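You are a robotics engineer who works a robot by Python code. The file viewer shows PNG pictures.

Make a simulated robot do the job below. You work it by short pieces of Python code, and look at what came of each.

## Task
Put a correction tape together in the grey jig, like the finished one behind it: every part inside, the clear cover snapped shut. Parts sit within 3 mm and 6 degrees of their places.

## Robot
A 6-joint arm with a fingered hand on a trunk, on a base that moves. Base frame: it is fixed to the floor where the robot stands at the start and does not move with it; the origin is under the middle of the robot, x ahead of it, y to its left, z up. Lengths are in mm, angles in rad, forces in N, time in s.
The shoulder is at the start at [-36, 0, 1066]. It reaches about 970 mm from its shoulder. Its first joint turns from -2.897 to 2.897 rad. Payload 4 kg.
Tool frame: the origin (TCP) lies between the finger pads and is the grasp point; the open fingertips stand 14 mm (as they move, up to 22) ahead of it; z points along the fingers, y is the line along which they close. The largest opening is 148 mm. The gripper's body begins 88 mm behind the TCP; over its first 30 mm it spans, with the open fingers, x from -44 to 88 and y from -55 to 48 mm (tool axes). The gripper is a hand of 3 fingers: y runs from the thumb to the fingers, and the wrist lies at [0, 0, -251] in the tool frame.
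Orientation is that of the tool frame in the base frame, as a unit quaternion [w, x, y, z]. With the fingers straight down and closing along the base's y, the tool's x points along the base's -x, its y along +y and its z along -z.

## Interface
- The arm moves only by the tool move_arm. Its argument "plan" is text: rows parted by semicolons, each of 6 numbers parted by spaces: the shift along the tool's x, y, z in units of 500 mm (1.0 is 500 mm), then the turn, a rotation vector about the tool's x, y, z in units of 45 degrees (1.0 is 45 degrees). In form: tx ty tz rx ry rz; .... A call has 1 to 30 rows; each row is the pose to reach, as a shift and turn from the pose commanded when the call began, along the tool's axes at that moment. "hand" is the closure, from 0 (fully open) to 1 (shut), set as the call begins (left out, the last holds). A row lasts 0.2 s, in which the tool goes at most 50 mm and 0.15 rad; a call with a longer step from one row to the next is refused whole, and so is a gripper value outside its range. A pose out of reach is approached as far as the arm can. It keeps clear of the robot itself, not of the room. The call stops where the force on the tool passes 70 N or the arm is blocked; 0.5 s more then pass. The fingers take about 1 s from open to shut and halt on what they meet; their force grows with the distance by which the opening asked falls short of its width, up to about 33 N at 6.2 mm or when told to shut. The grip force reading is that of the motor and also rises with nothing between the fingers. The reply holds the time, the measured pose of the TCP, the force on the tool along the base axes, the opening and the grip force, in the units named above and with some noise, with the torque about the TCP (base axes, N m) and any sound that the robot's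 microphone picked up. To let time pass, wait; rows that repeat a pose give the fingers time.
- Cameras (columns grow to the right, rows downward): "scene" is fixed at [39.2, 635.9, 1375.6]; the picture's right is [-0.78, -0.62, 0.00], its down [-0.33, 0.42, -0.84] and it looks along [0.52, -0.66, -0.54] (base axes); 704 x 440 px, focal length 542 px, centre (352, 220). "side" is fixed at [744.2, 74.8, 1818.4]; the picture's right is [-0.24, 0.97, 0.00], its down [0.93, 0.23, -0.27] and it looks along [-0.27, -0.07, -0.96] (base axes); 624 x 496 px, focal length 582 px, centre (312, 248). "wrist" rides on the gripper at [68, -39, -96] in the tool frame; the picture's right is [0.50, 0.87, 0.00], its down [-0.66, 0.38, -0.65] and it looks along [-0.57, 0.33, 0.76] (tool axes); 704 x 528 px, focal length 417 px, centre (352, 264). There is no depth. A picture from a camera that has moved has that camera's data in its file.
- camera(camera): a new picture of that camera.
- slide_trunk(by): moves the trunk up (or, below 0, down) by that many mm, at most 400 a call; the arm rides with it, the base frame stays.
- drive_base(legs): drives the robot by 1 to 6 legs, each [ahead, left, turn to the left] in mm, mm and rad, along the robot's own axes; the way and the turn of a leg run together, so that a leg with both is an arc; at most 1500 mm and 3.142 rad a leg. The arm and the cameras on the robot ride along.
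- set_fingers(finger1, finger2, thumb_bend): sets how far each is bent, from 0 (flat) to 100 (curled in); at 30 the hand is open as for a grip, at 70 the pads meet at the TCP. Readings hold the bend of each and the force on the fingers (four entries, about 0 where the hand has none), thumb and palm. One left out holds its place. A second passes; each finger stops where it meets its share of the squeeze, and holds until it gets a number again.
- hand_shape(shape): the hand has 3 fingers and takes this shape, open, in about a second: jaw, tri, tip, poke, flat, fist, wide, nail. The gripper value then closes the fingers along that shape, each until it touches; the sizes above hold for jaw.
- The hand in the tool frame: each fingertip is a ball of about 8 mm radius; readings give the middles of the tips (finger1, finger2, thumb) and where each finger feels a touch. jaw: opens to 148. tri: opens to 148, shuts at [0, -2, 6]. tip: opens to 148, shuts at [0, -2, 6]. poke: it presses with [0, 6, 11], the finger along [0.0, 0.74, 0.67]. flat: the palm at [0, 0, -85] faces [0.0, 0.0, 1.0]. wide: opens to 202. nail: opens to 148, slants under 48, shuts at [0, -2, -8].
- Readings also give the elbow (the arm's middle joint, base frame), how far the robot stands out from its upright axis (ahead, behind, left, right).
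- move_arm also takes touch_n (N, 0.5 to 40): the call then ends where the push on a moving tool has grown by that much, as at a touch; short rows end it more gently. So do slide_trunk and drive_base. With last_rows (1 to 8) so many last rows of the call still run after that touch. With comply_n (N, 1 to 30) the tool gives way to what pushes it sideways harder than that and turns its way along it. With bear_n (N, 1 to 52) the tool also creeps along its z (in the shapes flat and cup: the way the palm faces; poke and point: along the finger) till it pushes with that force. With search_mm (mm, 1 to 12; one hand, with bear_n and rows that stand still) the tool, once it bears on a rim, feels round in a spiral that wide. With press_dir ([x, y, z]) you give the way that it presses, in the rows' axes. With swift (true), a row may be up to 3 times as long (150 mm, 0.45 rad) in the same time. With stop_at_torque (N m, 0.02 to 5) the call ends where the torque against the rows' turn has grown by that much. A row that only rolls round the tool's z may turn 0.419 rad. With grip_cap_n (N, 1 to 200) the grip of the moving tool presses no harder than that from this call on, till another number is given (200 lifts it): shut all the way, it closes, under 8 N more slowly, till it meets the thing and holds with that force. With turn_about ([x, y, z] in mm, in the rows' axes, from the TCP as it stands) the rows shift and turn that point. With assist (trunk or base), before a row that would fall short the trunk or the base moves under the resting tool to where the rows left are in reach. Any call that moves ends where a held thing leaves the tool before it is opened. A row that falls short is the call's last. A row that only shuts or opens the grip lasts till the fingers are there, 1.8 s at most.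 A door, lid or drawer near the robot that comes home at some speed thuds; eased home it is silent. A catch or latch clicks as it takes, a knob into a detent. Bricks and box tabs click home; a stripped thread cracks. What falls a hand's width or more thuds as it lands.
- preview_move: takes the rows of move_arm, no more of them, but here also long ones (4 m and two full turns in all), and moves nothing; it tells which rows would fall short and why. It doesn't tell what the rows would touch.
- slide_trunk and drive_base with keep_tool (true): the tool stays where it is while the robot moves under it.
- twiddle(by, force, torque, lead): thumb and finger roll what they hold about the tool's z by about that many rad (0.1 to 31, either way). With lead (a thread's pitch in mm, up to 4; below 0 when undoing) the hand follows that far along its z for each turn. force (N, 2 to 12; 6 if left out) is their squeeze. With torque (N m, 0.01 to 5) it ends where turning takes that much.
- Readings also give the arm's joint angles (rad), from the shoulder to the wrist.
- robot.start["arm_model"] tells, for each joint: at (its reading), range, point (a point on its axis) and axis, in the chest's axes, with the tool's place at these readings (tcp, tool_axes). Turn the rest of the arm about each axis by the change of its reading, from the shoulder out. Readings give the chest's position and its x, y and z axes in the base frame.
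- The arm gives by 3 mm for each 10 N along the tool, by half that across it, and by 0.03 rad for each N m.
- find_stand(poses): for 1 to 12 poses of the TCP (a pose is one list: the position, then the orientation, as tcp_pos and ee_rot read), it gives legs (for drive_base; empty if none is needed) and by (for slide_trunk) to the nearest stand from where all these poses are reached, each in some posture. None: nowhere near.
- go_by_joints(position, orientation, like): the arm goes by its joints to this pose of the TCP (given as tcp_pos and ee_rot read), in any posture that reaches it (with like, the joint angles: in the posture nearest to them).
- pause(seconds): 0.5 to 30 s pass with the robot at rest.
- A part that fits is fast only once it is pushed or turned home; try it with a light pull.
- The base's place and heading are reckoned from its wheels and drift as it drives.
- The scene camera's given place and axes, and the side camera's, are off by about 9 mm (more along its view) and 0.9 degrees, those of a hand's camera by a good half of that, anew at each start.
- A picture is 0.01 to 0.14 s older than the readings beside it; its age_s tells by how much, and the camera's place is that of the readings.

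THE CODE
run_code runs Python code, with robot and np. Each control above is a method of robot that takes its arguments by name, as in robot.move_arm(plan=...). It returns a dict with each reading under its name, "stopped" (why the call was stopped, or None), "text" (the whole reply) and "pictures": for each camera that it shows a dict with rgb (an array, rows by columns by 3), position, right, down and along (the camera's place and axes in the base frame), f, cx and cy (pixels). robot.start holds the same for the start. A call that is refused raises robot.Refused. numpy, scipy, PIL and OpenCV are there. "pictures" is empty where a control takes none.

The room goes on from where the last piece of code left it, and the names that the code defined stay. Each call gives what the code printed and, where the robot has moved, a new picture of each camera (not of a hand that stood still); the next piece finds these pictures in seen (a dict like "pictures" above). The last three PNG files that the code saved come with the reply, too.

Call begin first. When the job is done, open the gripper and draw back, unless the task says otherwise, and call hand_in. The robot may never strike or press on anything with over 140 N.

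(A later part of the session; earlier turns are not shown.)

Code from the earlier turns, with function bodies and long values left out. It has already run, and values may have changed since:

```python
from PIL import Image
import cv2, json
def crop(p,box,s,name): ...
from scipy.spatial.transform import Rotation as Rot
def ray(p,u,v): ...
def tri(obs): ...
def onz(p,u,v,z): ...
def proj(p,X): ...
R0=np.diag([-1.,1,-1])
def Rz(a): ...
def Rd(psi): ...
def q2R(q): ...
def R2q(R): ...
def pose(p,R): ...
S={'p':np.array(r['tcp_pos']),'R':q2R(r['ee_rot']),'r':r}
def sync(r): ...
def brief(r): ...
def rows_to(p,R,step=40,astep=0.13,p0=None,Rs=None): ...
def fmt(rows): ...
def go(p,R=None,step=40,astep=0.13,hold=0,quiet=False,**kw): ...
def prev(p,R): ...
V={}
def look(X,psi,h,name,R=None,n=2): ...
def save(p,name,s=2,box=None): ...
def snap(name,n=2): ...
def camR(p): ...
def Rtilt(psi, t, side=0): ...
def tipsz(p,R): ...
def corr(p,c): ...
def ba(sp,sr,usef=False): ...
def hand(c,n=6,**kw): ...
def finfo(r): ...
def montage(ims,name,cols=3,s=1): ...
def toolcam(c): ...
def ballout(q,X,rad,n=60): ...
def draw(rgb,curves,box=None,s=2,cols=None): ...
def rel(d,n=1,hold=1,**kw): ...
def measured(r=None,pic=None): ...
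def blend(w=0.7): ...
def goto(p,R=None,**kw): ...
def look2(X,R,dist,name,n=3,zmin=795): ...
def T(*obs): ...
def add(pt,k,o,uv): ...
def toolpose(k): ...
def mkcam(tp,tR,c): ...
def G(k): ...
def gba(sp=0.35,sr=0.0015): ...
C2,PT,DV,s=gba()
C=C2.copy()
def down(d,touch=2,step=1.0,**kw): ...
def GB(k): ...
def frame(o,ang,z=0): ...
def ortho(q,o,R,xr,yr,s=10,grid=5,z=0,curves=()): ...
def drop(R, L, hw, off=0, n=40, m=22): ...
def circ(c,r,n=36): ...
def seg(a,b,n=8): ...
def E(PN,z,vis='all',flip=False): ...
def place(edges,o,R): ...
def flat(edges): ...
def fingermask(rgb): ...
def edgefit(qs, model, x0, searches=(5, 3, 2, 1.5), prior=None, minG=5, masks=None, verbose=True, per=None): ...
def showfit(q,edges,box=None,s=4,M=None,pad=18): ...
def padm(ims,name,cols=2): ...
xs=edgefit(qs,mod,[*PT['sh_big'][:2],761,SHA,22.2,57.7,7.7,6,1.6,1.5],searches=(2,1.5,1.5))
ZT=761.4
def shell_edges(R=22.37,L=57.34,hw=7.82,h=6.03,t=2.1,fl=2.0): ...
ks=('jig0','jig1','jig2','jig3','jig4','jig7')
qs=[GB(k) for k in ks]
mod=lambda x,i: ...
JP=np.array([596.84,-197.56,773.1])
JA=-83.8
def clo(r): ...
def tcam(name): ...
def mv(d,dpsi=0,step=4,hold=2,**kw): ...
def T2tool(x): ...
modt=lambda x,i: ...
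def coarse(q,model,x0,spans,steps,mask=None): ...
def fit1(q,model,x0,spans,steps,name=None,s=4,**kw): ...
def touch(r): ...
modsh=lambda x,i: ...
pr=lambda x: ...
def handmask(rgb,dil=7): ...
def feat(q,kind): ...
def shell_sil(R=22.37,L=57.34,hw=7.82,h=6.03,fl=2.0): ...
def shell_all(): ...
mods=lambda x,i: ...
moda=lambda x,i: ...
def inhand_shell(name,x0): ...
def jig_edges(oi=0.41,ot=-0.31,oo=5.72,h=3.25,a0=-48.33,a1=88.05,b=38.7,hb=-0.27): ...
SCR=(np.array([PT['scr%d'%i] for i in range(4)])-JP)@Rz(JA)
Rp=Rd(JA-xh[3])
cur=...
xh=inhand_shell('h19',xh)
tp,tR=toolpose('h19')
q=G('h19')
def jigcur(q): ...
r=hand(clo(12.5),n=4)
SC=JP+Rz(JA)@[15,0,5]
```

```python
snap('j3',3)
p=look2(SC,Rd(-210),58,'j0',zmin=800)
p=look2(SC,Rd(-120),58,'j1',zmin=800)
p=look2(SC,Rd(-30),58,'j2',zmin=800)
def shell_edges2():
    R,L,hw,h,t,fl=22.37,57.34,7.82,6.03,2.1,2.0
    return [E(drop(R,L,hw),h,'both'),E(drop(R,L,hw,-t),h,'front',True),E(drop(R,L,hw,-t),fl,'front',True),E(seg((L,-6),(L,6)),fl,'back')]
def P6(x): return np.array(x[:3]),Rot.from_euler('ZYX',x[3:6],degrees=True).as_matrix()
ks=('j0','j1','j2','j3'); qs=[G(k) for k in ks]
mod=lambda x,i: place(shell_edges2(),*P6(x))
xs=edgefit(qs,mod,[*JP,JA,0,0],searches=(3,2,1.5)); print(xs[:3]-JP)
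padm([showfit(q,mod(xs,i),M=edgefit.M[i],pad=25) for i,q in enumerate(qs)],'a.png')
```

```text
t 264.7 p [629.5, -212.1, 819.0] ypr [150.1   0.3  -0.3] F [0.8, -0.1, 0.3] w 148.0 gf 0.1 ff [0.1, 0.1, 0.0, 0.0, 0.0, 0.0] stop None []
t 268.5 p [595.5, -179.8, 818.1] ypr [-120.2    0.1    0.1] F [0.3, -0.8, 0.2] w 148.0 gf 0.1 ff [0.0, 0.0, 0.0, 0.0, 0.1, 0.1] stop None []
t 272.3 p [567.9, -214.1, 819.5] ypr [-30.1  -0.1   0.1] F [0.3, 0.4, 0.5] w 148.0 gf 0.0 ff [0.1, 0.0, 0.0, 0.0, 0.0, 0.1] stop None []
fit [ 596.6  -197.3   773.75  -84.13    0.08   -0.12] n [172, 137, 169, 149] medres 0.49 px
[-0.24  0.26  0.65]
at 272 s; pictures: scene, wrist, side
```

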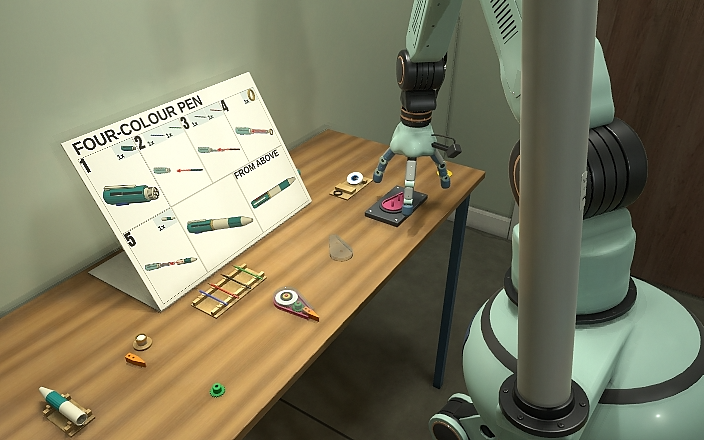

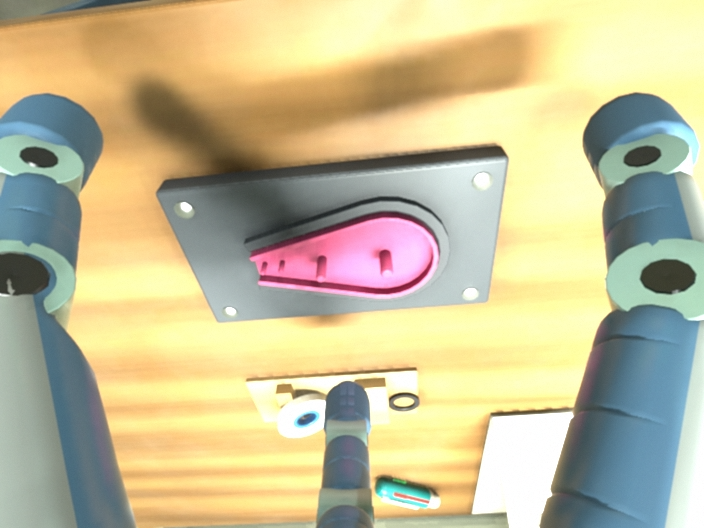

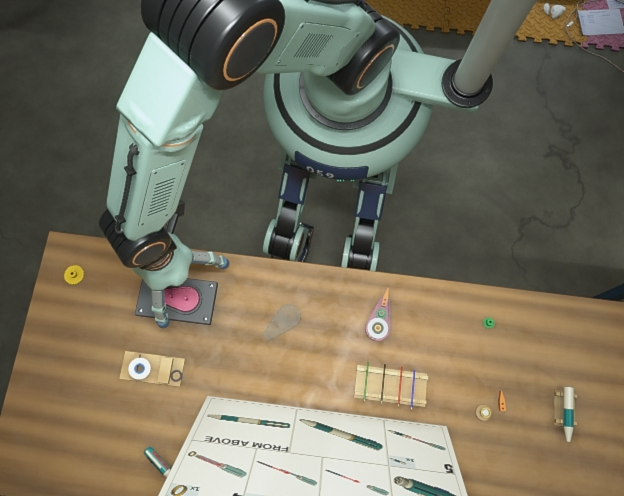

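```python
def padm(ims,name,cols=2):
    h=max(i.shape[0] for i in ims);w=max(i.shape[1] for i in ims)
    montage([cv2.copyMakeBorder(i,0,h-i.shape[0],0,w-i.shape[1],cv2.BORDER_CONSTANT) for i in ims],name,cols,s=min(1,1900/(w*cols),1900/(h*np.ceil(len(ims)/cols))))
def jig_out(oo=5.72,h=3.25,a0=-48.33,a1=88.05,b=38.7,hb=-0.27):
    D=lambda o: drop(22.37,57.34,7.82,o)
    return [E(D(oo),0,'front'),E(D(oo),h,'front'),E(seg((a0,-b),(a1,-b),30),hb,'back'),E(seg((a1,-b),(a1,b),20),hb,'back'),E(seg((a1,b),(a0,b),30),hb,'back'),E(seg((a0,b),(a0,-b),20),hb,'back')]
def wob(edges,d,c):
    R=Rot.from_rotvec(np.radians(d[3:6])).as_matrix(); return place(edges,c-R@c+d[:3],R)
def modj(x,i): return wob(place(jig_out(),JP,Rz(JA))+place(shell_edges2(),*P6(x)),x[6+6*i:12+6*i],qs[i]['position'])
nm=[np.zeros((528,704),np.uint8)]*8
xs2=edgefit(qs,modj,np.r_[xs,np.zeros(24)],searches=(3,2,1.5),prior=lambda x:(x[6:].reshape(-1,6)/[.4,.4,.4,.1,.1,.1]).ravel(),masks=nm); print(xs2[:3]-JP)
padm([showfit(q,modj(xs2,i),M=edgefit.M[i],pad=10,s=3) for i,q in enumerate(qs)],'a.png')
```

```text
fit [ 596.88 -197.31  773.44  -84.21   -0.11   -0.02   -0.46   -0.37    2.8     0.15   -0.51    0.07   -0.51   -1.03    2.48    0.68   -0.17   -0.02
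    0.29   -0.99    1.96    0.26    0.55    0.1    -0.18    0.14   -0.58    0.11   -0.01    0.01] n [311, 255, 309, 223] medres 0.13 px
[0.04 0.25 0.34]
at 272 s; pictures: a.png
```

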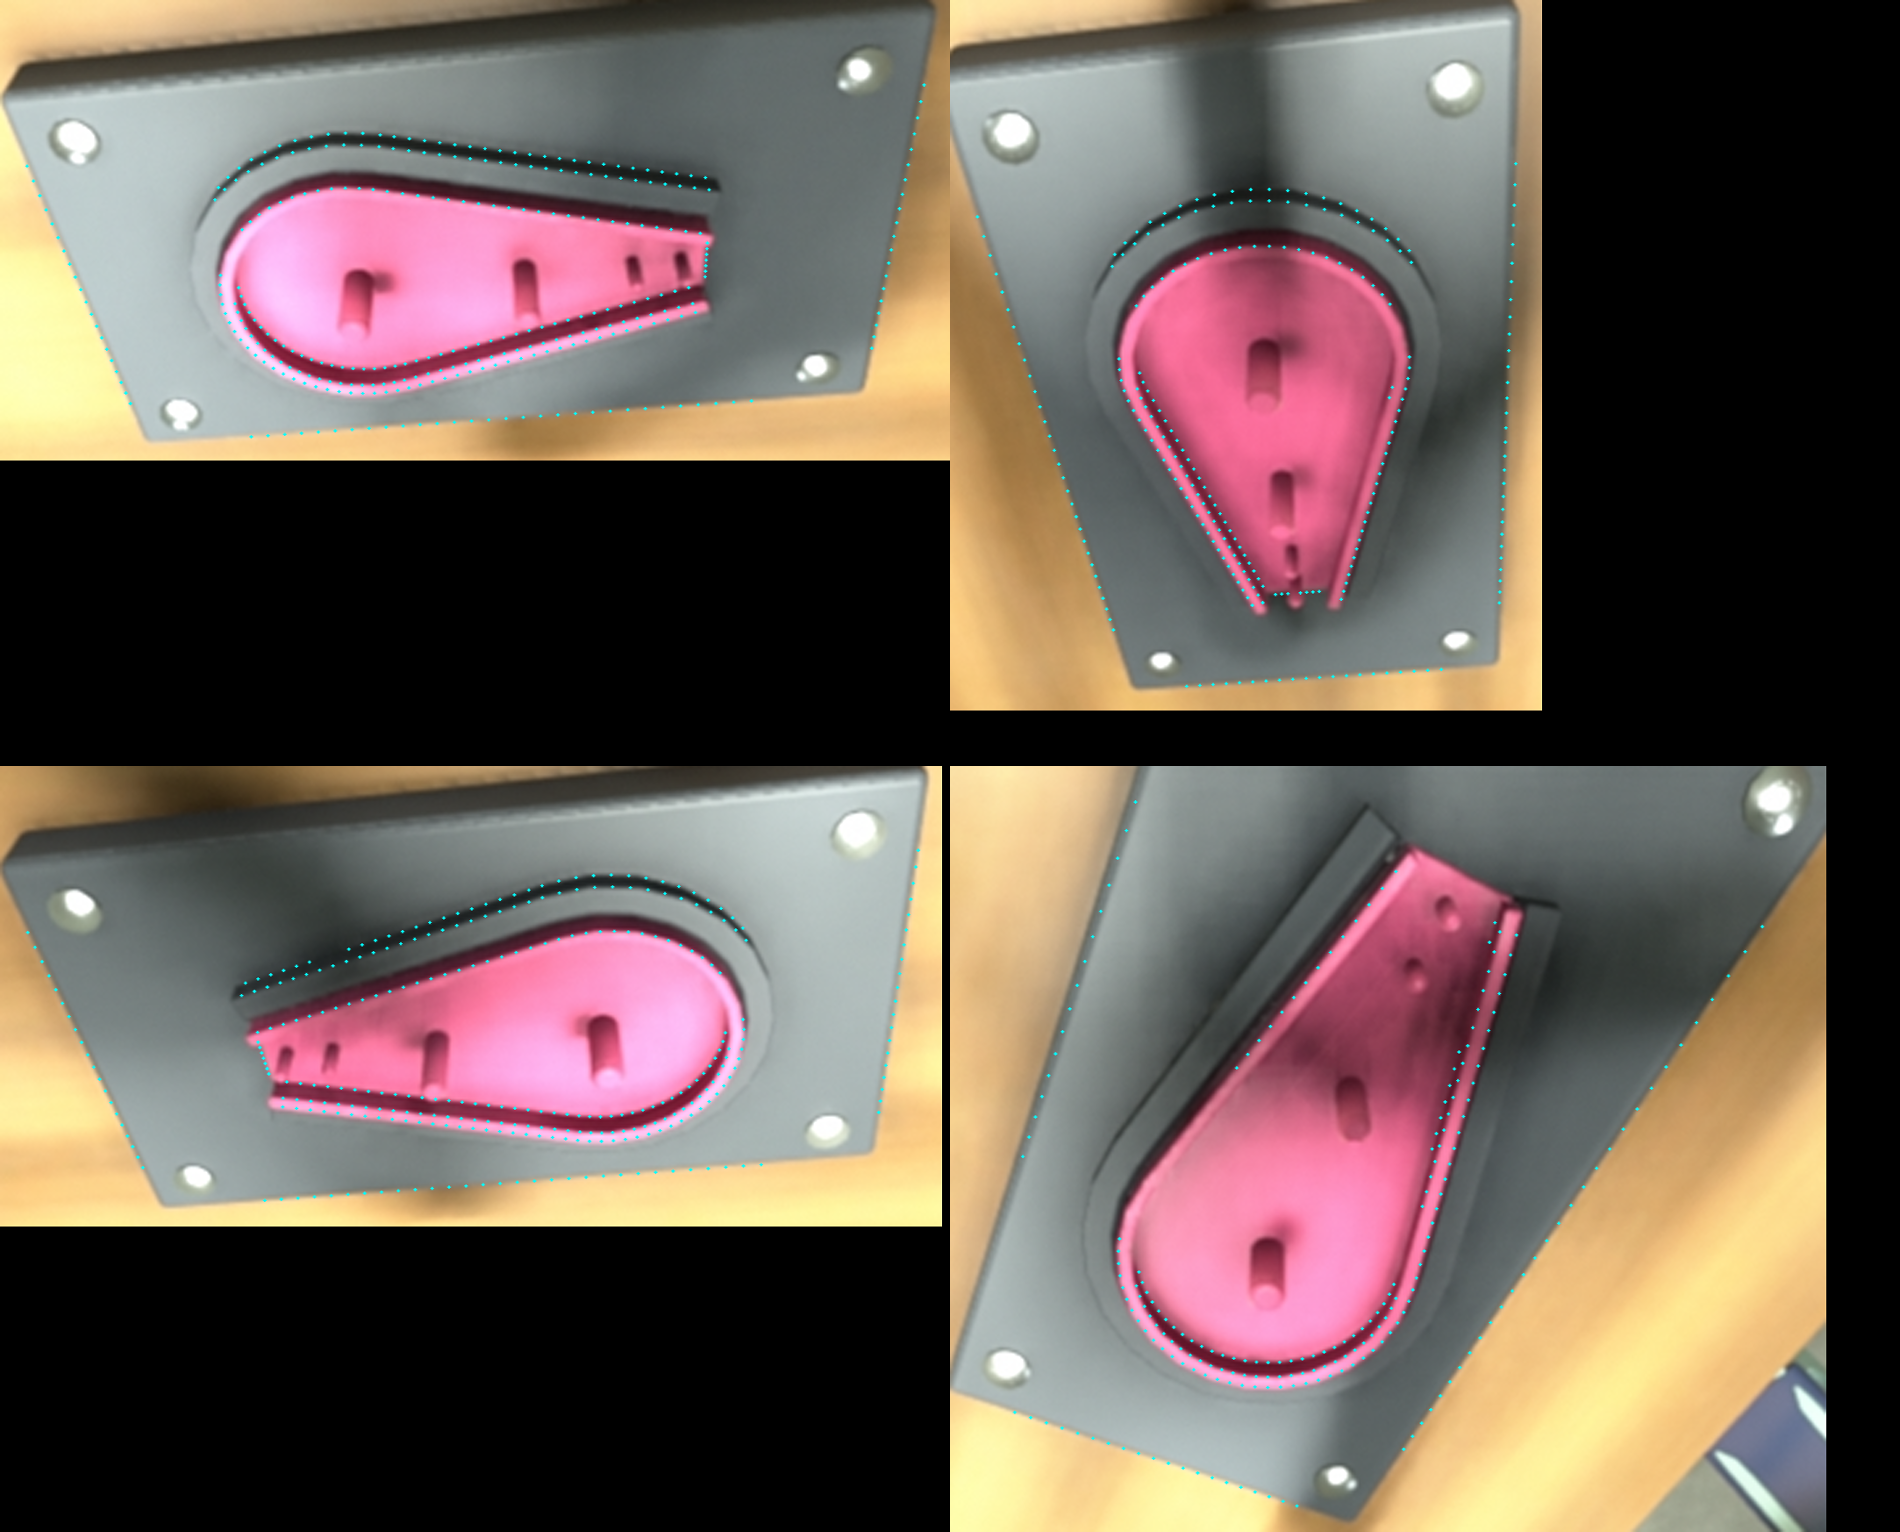

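```python
SP=xs2[:3].copy(); SP[2]=773.3; SA_=xs2[3]
def gear_edges(rh,ro,H,t,ch=0.0):
    return [E(circ((0,0),ro,24),H),E(circ((0,0),rh,36),t,'front'),E(circ((0,0),rh-ch/2,36),H-ch/2,'both')]
for ks,n,x0 in ((('y0','y1','y2'),'yellow',[6.3,2.75,9.5,2]),(('g1','g2'),'green',[5.6,2.25,10,2])):
    qs=[GB(k) for k in ks]; mod=lambda x,i: place(gear_edges(*x[2:6],0.6),np.array([x[0],x[1],ZT]),np.eye(3))
    x=edgefit(qs,mod,[*PT[n][:2],*x0],searches=(2,1.5,1.5))
    padm([showfit(q,mod(x,i),M=edgefit.M[i],pad=32,s=6) for i,q in enumerate(qs)],'a.png' if n=='yellow' else 'b.png',3)
goto([600,-330,840],Rd(-60))
r=robot.hand_shape(shape='nail'); S['r']=r; brief(r)
r=hand(clo(19),n=5); finfo(r); brief(r)
goto([600,-345,780],Rd(-60),step=15)
r=down(22,1.5,0.8); r=robot.pause(seconds=0.5); print(r['tcp_pos'],r['mean force']); touch(r); finfo(r)
r=robot.move_arm(plan=fmt([np.zeros(6)]*6),bear_n=3); sync(r); brief(r); finfo(r); snap('n0',1)
```

```text
fit [ 599.44 -419.82    6.94    2.68    9.13    1.36] n [55, 68, 54] medres 0.30 px
fit [510.16 348.47   5.87   2.03   9.7    1.14] n [62, 69] medres 0.27 px
t 274.7 p [601.8, -329.5, 841.1] ypr [-60.    0.2  -0.1] F [0.0, -0.7, 0.2] w 148.0 gf 0.0 ff [0.1, 0.0, 0.0, 0.0, 0.1, 0.0] stop None []
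t 275.6 p [601.8, -329.4, 841.0] ypr [-60.    0.2  -0.1] F [1.0, -0.1, 0.1] w 148.0 gf 0.0 ff [0.0, 0.0, 0.1, 0.1, 0.0, 0.1] stop None []
nail w 21.3 gf 0.0 bend [70.0, 70.0, 57.0] tips [[16.5, 9.1, -7.8], [-16.4, 9.7, -7.9], [-0.2, -19.6, -7.8]] [0.1, 0.0, 0.0, 0.0, 0.0, 0.2]
t 279.0 p [601.8, -329.4, 841.0] ypr [-60.    0.2  -0.1] F [-0.9, -0.1, -0.5] w 21.3 gf 0.0 ff [0.1, 0.0, 0.0, 0.0, 0.0, 0.2] stop None []
t 281.4 p [601.3, -344.8, 781.1] ypr [-60.   -0.2  -0. ] F [0.3, 0.4, -0.1] w 21.8 gf 0.0 ff [0.0, 0.1, 0.1, 0.0, 0.0, 0.0] stop None []
t 287.9 p [600.6, -344.3, 760.1] ypr [-60.   -0.2  -0. ] F [0.1, 0.2, 0.4] w 21.7 gf 0.0 ff [0.0, 0.3, 0.0, 0.1, 0.2, 0.0] stop stopped in row 28: the force on the tool changed by as much as was asked; the commanded pose now lies on the row's line, as far along as the tool got ["stopped in row 28: the force on the tool changed by as much as was asked; the commanded pose now lies on the row's line, as far along as the tool got"]
[600.6, -344.3, 760.1] [0.26, 0.07, 0.37]
[]
nail w 21.7 gf 0.1 bend [70.0, 70.0, 57.0] tips [[16.5, 9.1, -7.8], [-16.1, 10.2, -7.8], [-0.2, -19.6, -7.8]] [0.0, 0.2, 0.1, 0.0, 0.1, 0.0]
t 289.8 p [600.7, -344.4, 759.8] ypr [-60.   -0.3   0. ] F [0.0, -0.6, 2.1] w 22.0 gf 0.0 ff [1.3, 0.7, 0.0, 0.0, 0.9, 0.1] stop None ['touch: [[15.5, 9.0, -1.6], [-14.6, 9.3, -0.6], [0.0, -18.9, 0.3]]']
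nail w 22.0 gf 0.0 bend [70.0, 70.0, 57.0] tips [[16.5, 9.1, -7.8], [-16.1, 10.2, -7.8], [-0.2, -19.6, -7.8]] [1.3, 0.7, 0.0, 0.0, 0.9, 0.1]
at 290 s; pictures: scene, wrist, side, a.png, b.png
```

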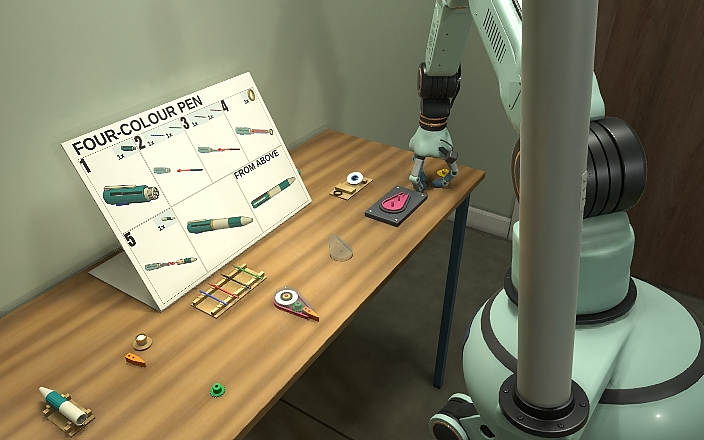

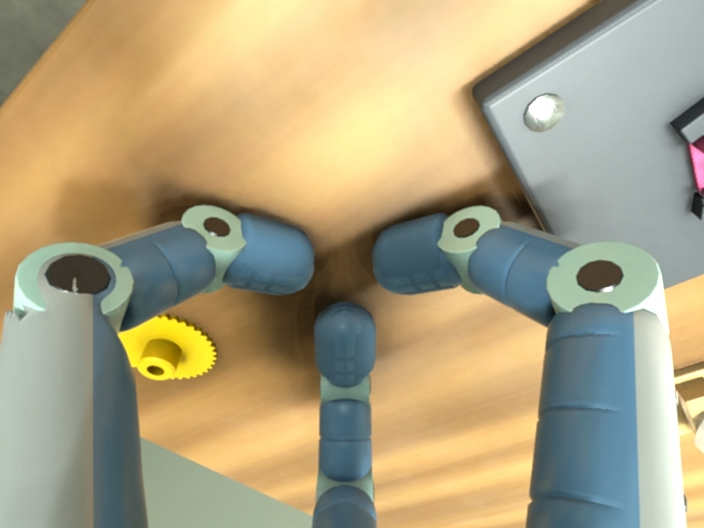

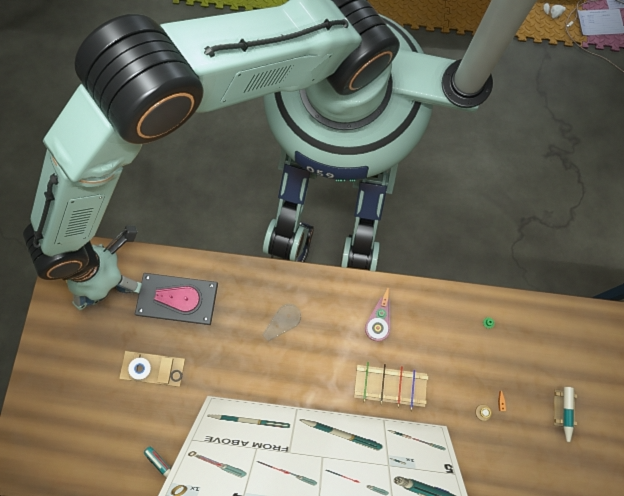

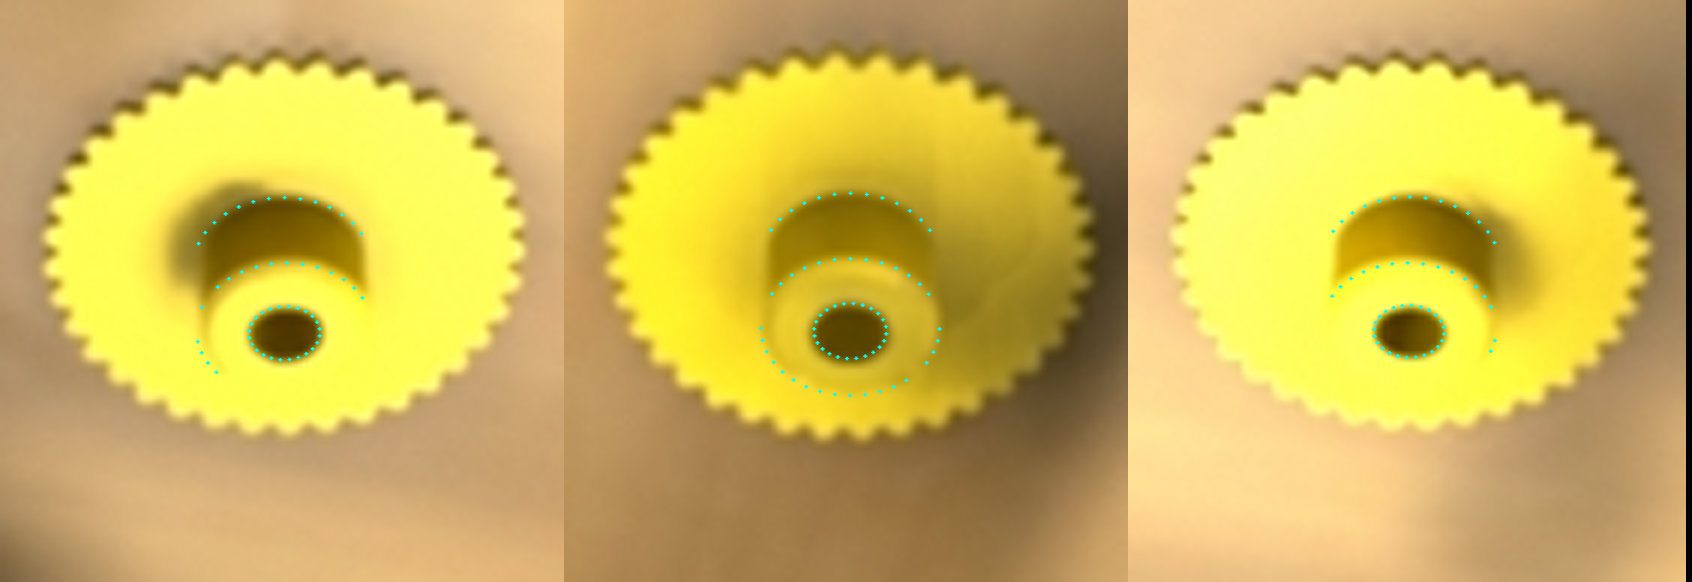

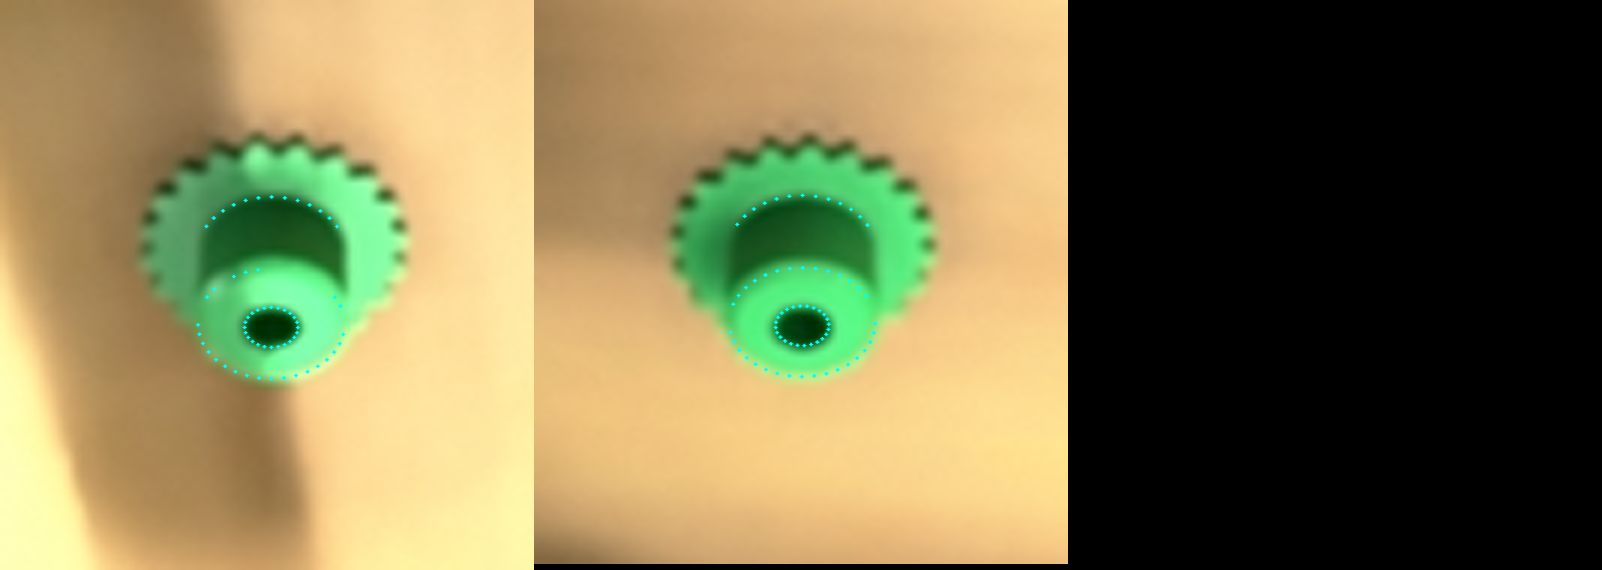

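```python
mv([0,0,35],step=8,hold=0)
YP=np.array([599.44,-419.82])
hand(clo(18),n=2)
goto([*YP,783],Rd(-54),step=15)
p=snap('y4',2); q=G('y4')
def yg_edges(): return [E(circ((0,0),2.68,24),9.13),E(circ((0,0),6.75,36),1.5,'front'),E(circ((0,0),6.5,36),8.8,'both')]
modyg=lambda x,i: place(yg_edges(),np.array([x[0],x[1],ZT]),np.eye(3))
x=fit1(q,modyg,YP,(3,3),(0.3,0.3),s=6); tp=toolpose('y4')[0]; print(x-tp[:2],tp)
Image.fromarray(showfit(q,modyg(x,0),pad=70,s=5)).save('a.png')
```

```text
t 291.2 p [601.4, -342.3, 793.5] ypr [-60.   -0.3   0. ] F [0.3, 0.2, -1.3] w 22.0 gf 0.0 ff [0.0, 0.0, 0.0, 0.1, 0.0, 0.1] stop None []
t 294.6 p [599.6, -419.7, 781.7] ypr [-53.9  -0.1   0.1] F [-0.3, 0.1, 0.1] w 19.0 gf 0.0 ff [0.0, 0.0, 0.1, 0.0, 0.0, 0.1] stop None []
fit [ 599.93 -419.74] n [63] medres 0.30 px
[-0.64 -0.22] [ 600.57 -419.52  782.29]
at 295 s; pictures: scene, wrist, side, a.png
```

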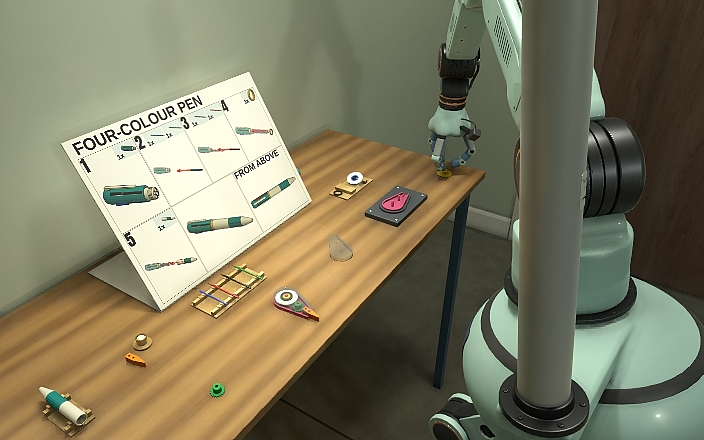

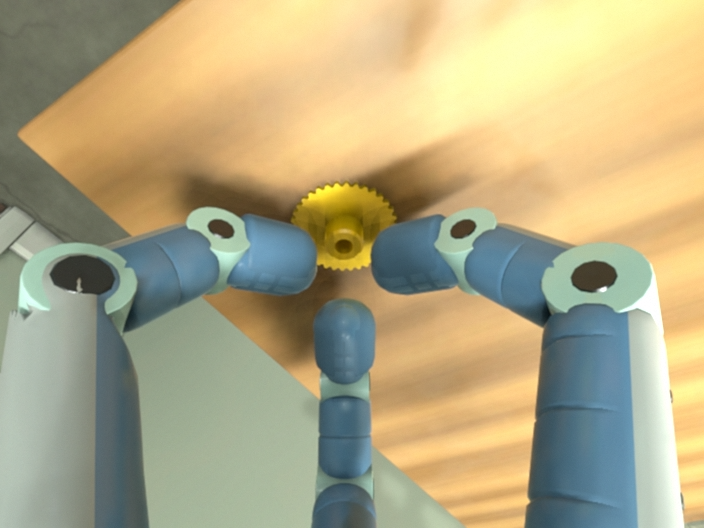

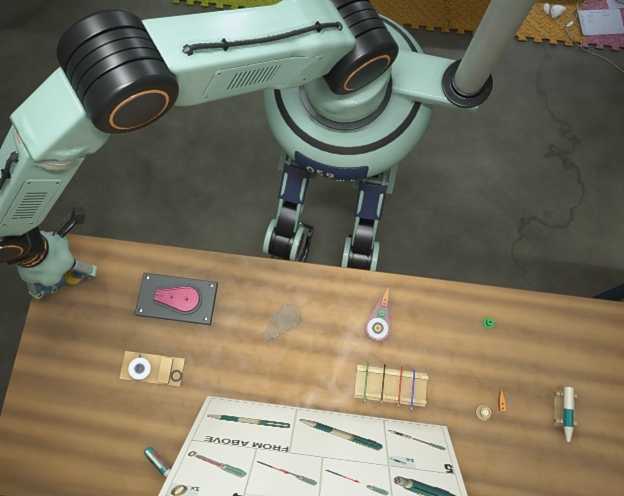

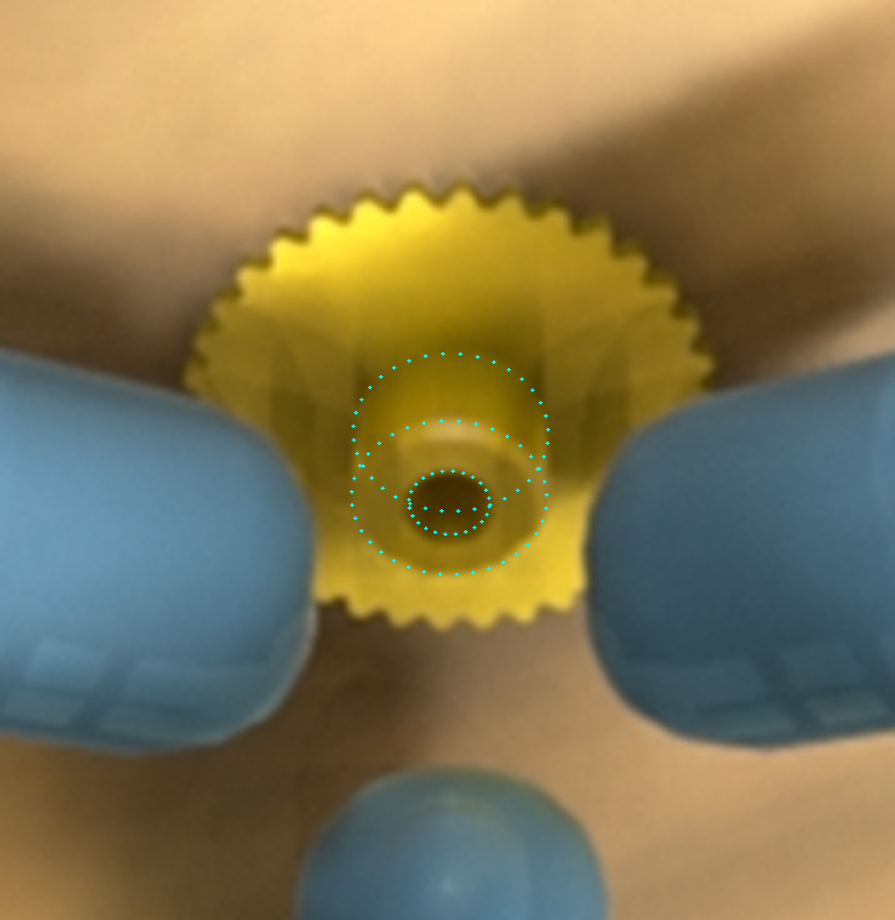

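```python
d=x-tp[:2]; S['p']=tp.copy()
mv([d[0],d[1],-15],step=4,hold=0)
r=down(8,1.5,0.5); touch(r)
r=hand(1.0,n=7,grip_cap_n=4); brief(r); finfo(r)
modygt=lambda x,i: place(yg_edges(),np.array(x[:3]),R0)
p=snap('y5',2); z0=toolpose('y5')[0][2]-ZT; print(z0)
x5=fit1(tcam('y5'),modygt,[0,0,z0],(2,2),(0.25,0.25),prior=lambda x:(x[2]-z0)/0.1); a=showfit(tcam('y5'),modygt(x5,0),box=(260,200,430,340),s=5)
r=mv([0,0,6],step=2); finfo(r)
p=snap('y6',2); b=showfit(tcam('y6'),modygt(x5,0),box=(260,200,430,340),s=5)
r=robot.pause(seconds=3); S['r']=r; finfo(r); touch(r)
p=snap('y7',2); c=showfit(tcam('y7'),modygt(x5,0),box=(260,200,430,340),s=5)
padm([a,b,c],'a.png',2)
```

```text
t 295.6 p [598.4, -420.9, 767.9] ypr [-53.9  -0.2   0.1] F [0.2, 0.3, 0.1] w 19.0 gf 0.1 ff [0.0, 0.1, 0.0, 0.1, 0.0, 0.1] stop None []
t 299.1 p [598.3, -420.4, 761.0] ypr [-53.9  -0.2   0.1] F [-0.5, 0.2, 0.6] w 18.9 gf 0.2 ff [0.5, 0.0, 0.0, 0.1, 0.0, 0.1] stop stopped in row 15: the force on the tool changed by as much as was asked; the commanded pose now lies on the row's line, as far along as the tool got ['touch: [[14.9, 7.9, -0.1], -, -]', "stopped in row 15: the force on the tool changed by as much as was asked; the commanded pose now lies on the row's line, as far along as the tool got"]
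['touch: [[14.9, 7.9, -0.1], -, -]']
t 300.8 p [598.3, -420.4, 760.9] ypr [-53.9  -0.1   0.1] F [-0.1, 0.2, -0.4] w 10.0 gf 3.9 ff [3.2, 3.1, 0.1, 0.0, 2.6, 0.0] stop None ['touch: [[5.7, 4.0, -7.5], [-6.2, 2.8, -8.2], [0.4, -6.5, -7.8]]']
nail w 10.0 gf 3.9 bend [73.0, 73.0, 61.0] tips [[10.9, 5.5, -8.7], [-11.0, 5.3, -7.7], [-0.4, -13.1, -7.9]] [3.2, 3.1, 0.1, 0.0, 2.6, 0.0]
-0.03792173625890882
fit [-0.05 -0.14 -0.07] n [45] medres 0.34 px
t 302.3 p [599.9, -418.7, 767.2] ypr [-53.9  -0.1   0.1] F [0.2, 0.5, -0.2] w 10.0 gf 3.9 ff [3.2, 3.1, 0.0, 0.0, 2.6, 0.0] stop None ['touch: [[5.7, 2.3, -8.3], [-5.8, 3.1, -7.9], [0.3, -6.8, -8.4]]']
nail w 10.0 gf 3.9 bend [73.0, 73.0, 61.0] tips [[10.9, 5.5, -8.7], [-11.0, 5.3, -7.7], [-0.4, -13.1, -7.9]] [3.2, 3.1, 0.0, 0.0, 2.6, 0.0]
nail w 9.9 gf 4.2 bend [73.0, 72.0, 61.0] tips [[10.9, 5.5, -8.7], [-11.7, 6.2, -8.3], [-0.4, -13.1, -7.9]] [2.7, 2.8, 0.0, 0.0, 2.6, 0.0]
['touch: [[6.5, 3.6, -8.3], [-5.7, 3.5, -7.5], [0.1, -6.9, -8.6]]']
at 305 s; pictures: scene, wrist, side, a.png
```

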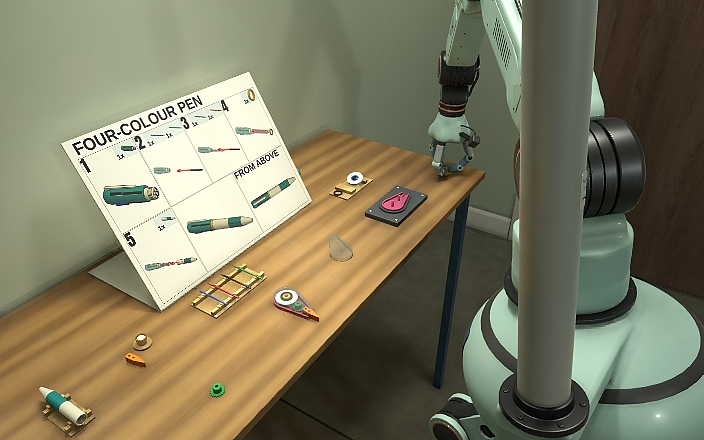

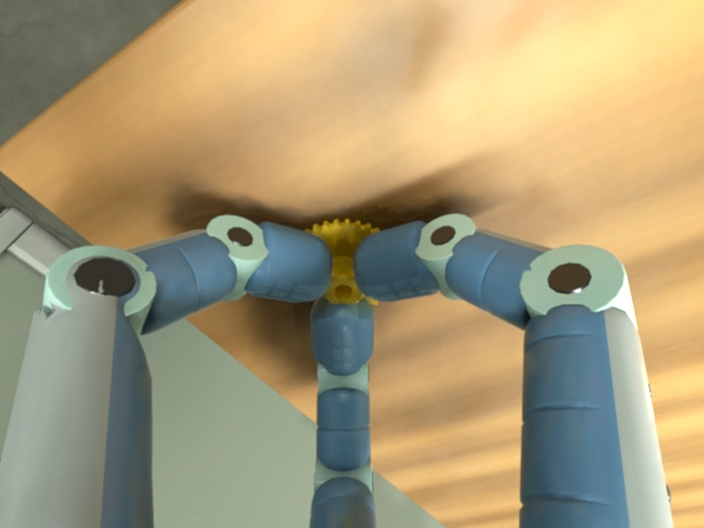

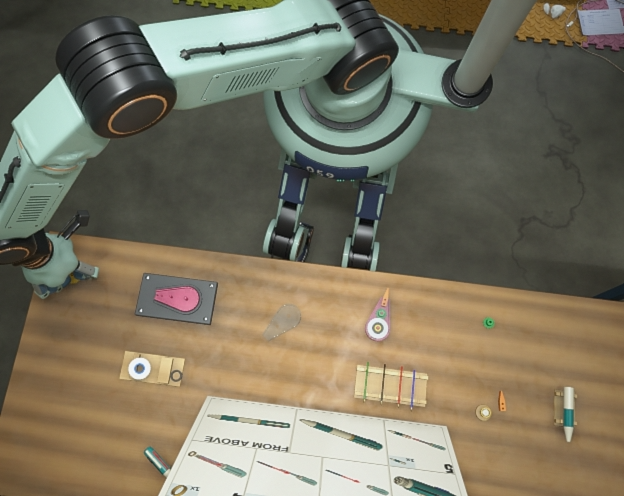

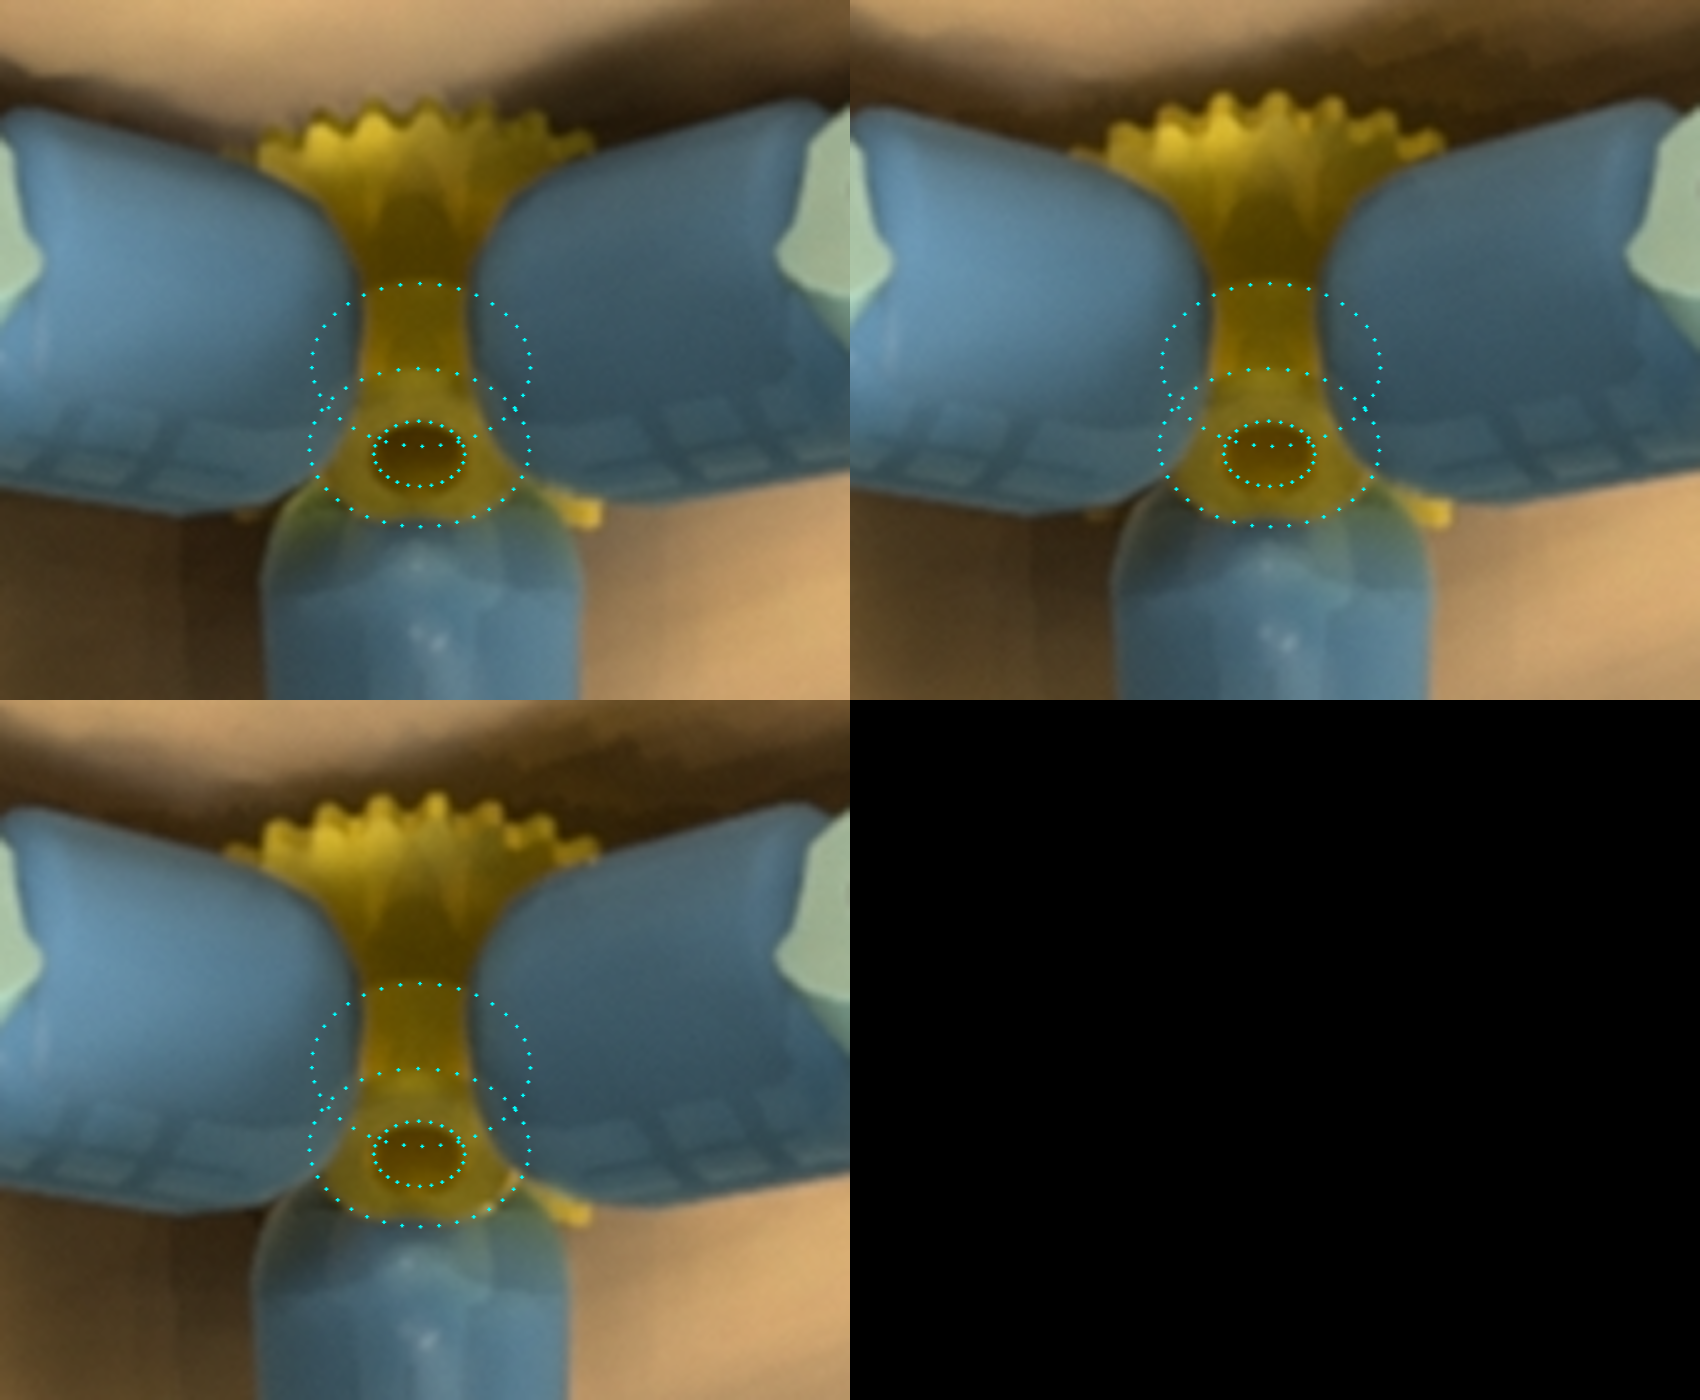

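```python
XG=x5.copy()
mv([0,0,20],step=6,hold=0); snap('y8',1); mv([0,0,25],step=8,hold=0)
goto([SP[0],SP[1],815],Rd(-54),step=20); finfo(S['r'])
snap('y9',3)
# refit the model sizes with camera poses tied to the readings
def shell_m(R,L,hw,h,t,fl):
    return [E(drop(R,L,hw),h,'both'),E(drop(R,L,hw,-t),h,'front',True),E(drop(R,L,hw,-t),fl,'front',True),E(seg((L,-6),(L,6)),fl,'back')]
ks=('j0','j1','j2','j3'); qs=[G(k) for k in ks]
def modj(x,i): return wob(place(jig_out(*x[9:15]),JP,Rz(JA))+place(shell_m(*x[3:9]),np.array([x[0],x[1],JP[2]]),Rz(x[2])),x[15+6*i:21+6*i],qs[i]['position'])
x0=np.r_[SP[:2],SA_,22.37,57.34,7.82,6.3,2.1,2.3,5.72,3.25,-48.33,88.05,38.7,-0.27,np.zeros(24)]
xm=edgefit(qs,modj,x0,searches=(3,2,1.5),prior=lambda x:(x[15:].reshape(-1,6)/[.15,.15,.15,.04,.04,.04]).ravel(),masks=nm)
```

```text
t 306.4 p [597.7, -420.4, 788.6] ypr [-53.9  -0.1   0.1] F [-0.5, -0.5, -0.4] w 10.0 gf 3.6 ff [3.1, 2.9, 0.1, 0.1, 2.5, 0.0] stop None ['touch: [[5.7, 3.0, -8.4], [-5.3, 3.8, -7.8], [-0.9, -7.6, -8.1]]']
t 307.5 p [598.7, -420.9, 812.2] ypr [-53.9  -0.3   0.2] F [0.1, -0.4, 0.7] w 10.0 gf 4.4 ff [3.1, 2.9, 0.0, 0.1, 2.3, 0.0] stop None ['touch: [[6.1, 3.1, -8.1], [-4.8, 3.7, -7.6], [-0.6, -6.4, -7.9]]']
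t 311.1 p [597.3, -196.7, 814.6] ypr [-54.    0.1  -0.1] F [0.2, 0.5, 0.6] w 10.6 gf 4.3 ff [2.8, 2.8, 0.0, 0.1, 2.6, 0.0] stop None ['touch: [[5.8, 2.7, -8.0], [-6.7, 3.2, -7.8], [-0.5, -7.2, -9.1]]']
nail w 10.6 gf 4.3 bend [73.0, 72.0, 60.0] tips [[10.9, 5.5, -8.7], [-10.9, 5.3, -8.5], [0.9, -13.3, -8.4]] [2.8, 2.8, 0.0, 0.1, 2.6, 0.0]
fit [ 596.81 -197.24  -84.24   22.51   57.31    7.97    6.58    2.28    2.36    5.86    3.44  -49.43   88.94   39.51   -1.39    0.1    -0.04    0.83
    0.02    0.01    0.08   -0.37   -0.39   -0.42   -0.05   -0.02    0.08   -0.26   -0.2    -0.03    0.02    0.     -0.02   -1.17    0.13    0.03
    0.04   -0.48    0.04] n [309, 254, 309, 235] medres 0.11 px
at 311 s; pictures: scene, wrist, side
```

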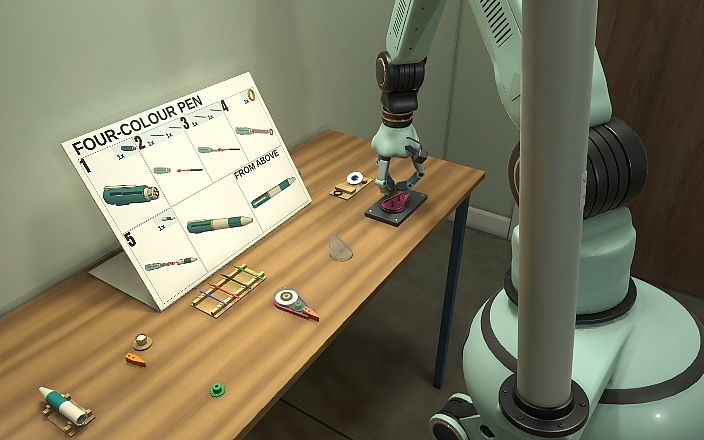

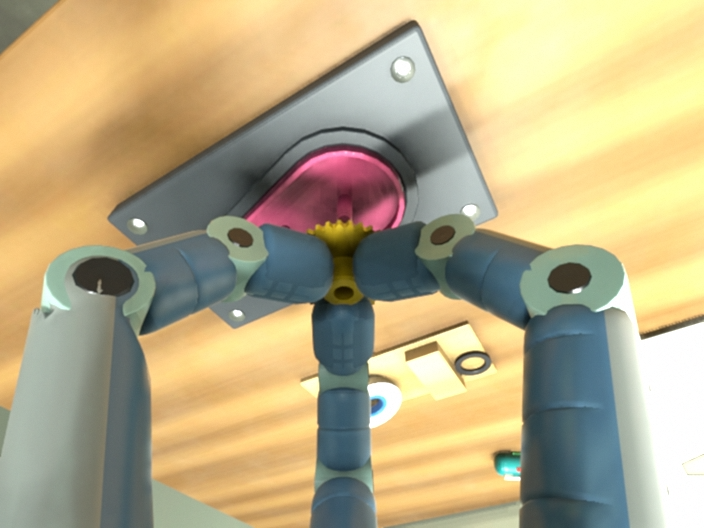

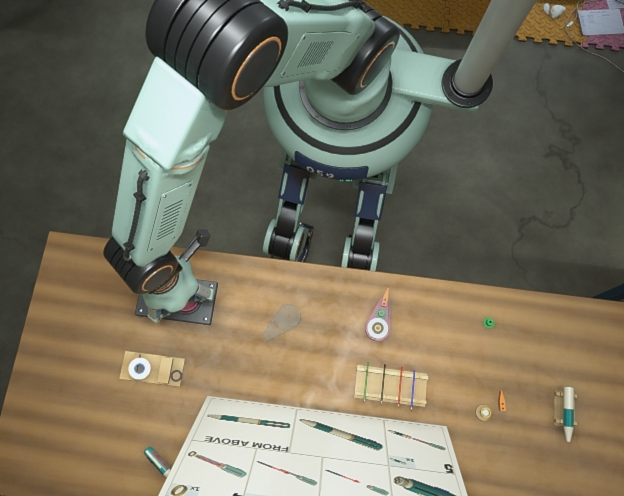

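```python
SP=np.array([xm[0],xm[1],JP[2]]); SA_=xm[2]; SHM=xm[3:9].copy(); JGM=xm[9:15].copy()
def screws(): return [E(circ(s_[:2],3.6,16),0.15) for s_ in SCR]
def toolmask(base,polys):
    m=base.copy(); q=toolcam(C)
    for Pp in polys:
        uv=proj(q,np.array(Pp)); cv2.fillConvexPoly(m,cv2.convexHull(np.round(uv).astype(np.int32)),1)
    return m
def cyl(c,r,z0,z1): 
    Pp=circ(c,r)[0]; return np.vstack([np.c_[Pp,np.full(36,z0)],np.c_[Pp,np.full(36,z1)]])
def loc(name,mask,inner=True,extra=(),verbose=False,n=3):
    if n: snap(name,n)
    tp,tR=toolpose(name); q=G(name)
    def m(x,i):
        sh=shell_m(*SHM); sh=sh if inner else sh[:1]
        ed=place(jig_out(*JGM),JP,Rz(JA))+place(sh+list(extra),SP+[x[6],x[7],0],Rz(SA_+x[8]))
        return wob(ed,x[:6],tp)
    x=coarse(q,m,np.zeros(9),(2,2),(0.4,0.4),mask=mask)
    x=edgefit([q],m,x,searches=(3,2,1.5),prior=lambda x:x/[.5,.5,.3,.06,.06,.12,.1,.1,.1],masks=[mask],verbose=verbose)
    R=Rot.from_rotvec(np.radians(x[3:6])).as_matrix()
    # world as seen = R(w-tp)+tp+d  ->  true tool pose
    tp2=tp-R.T@x[:3]; tR2=R.T@tR
    loc.im=showfit(q,m(x,0),M=edgefit.M[0],s=3,pad=10); loc.x=x
    loc.S=(SP+[x[6],x[7],0],SA_+x[8]); V[name]['loc']=(tp2,tR2)
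    return tp2,tR2
MK=toolmask(handmask(V['y8']['rgb']),[cyl(XG[:2],20.5,0.5,-3),cyl(XG[:2],9,0,-11)])
MK[:, :][300:,:160]=1; MK[300:,520:]=1
tp,tR=loc('y9',MK,verbose=True,n=0); print(tp+tR@XG-loc.S[0]); a=loc.im
def servo(part,goal_local,mask,name,tol=0.15,it=4,yaw=None,**kw):
    # bring the tool point 'part' to the point goal_local of the shell frame
    for k in range(it):
        tp,tR=loc(name,mask,**kw); o,ang=loc.S; e=o+Rz(ang)@np.array(goal_local,float)-(tp+tR@part)
        ypr=Rot.from_matrix(tR@R0.T).as_euler('ZYX',degrees=True)
        dpsi=0 if yaw is None else (ang-yaw-ypr[0]+180)%360-180
        print('  err',e,'dpsi %.2f'%dpsi,'tilt',ypr[1:],'reading-loc',toolpose(name)[0]-tp)
        S['p']=tp.copy(); S['R']=tR.copy()
        if (np.linalg.norm(e[:2])<tol and abs(e[2])<0.5 and abs(dpsi)<0.4) or k==it-1: break
        Rn=Rz(dpsi)@tR; go(tp+e+tR@part-Rn@part,Rn,step=5,hold=3,quiet=True)
    return e
servo(XG,[0,0,17],MK,'y10'); padm([a,loc.im],'a.png',1)
```

```text
fit [-0.5   0.45 -0.19  0.01 -0.   -0.01  0.05 -0.09  0.02] n [80] medres 0.12 px
[ 0.68  0.14 41.68]
  err [ -0.69  -0.14 -24.69] dpsi 0.00 tilt [ 0.1  -0.05] reading-loc [-0.5   0.46 -0.19]
  err [0.07 0.02 1.26] dpsi 0.00 tilt [-0.07  0.13] reading-loc [0.92 0.7  0.29]
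  err [ 0.11 -0.04  0.25] dpsi 0.00 tilt [-0.18 -0.3 ] reading-loc [-0.71 -0.31 -0.21]
at 314 s; pictures: scene, wrist, side, a.png
```

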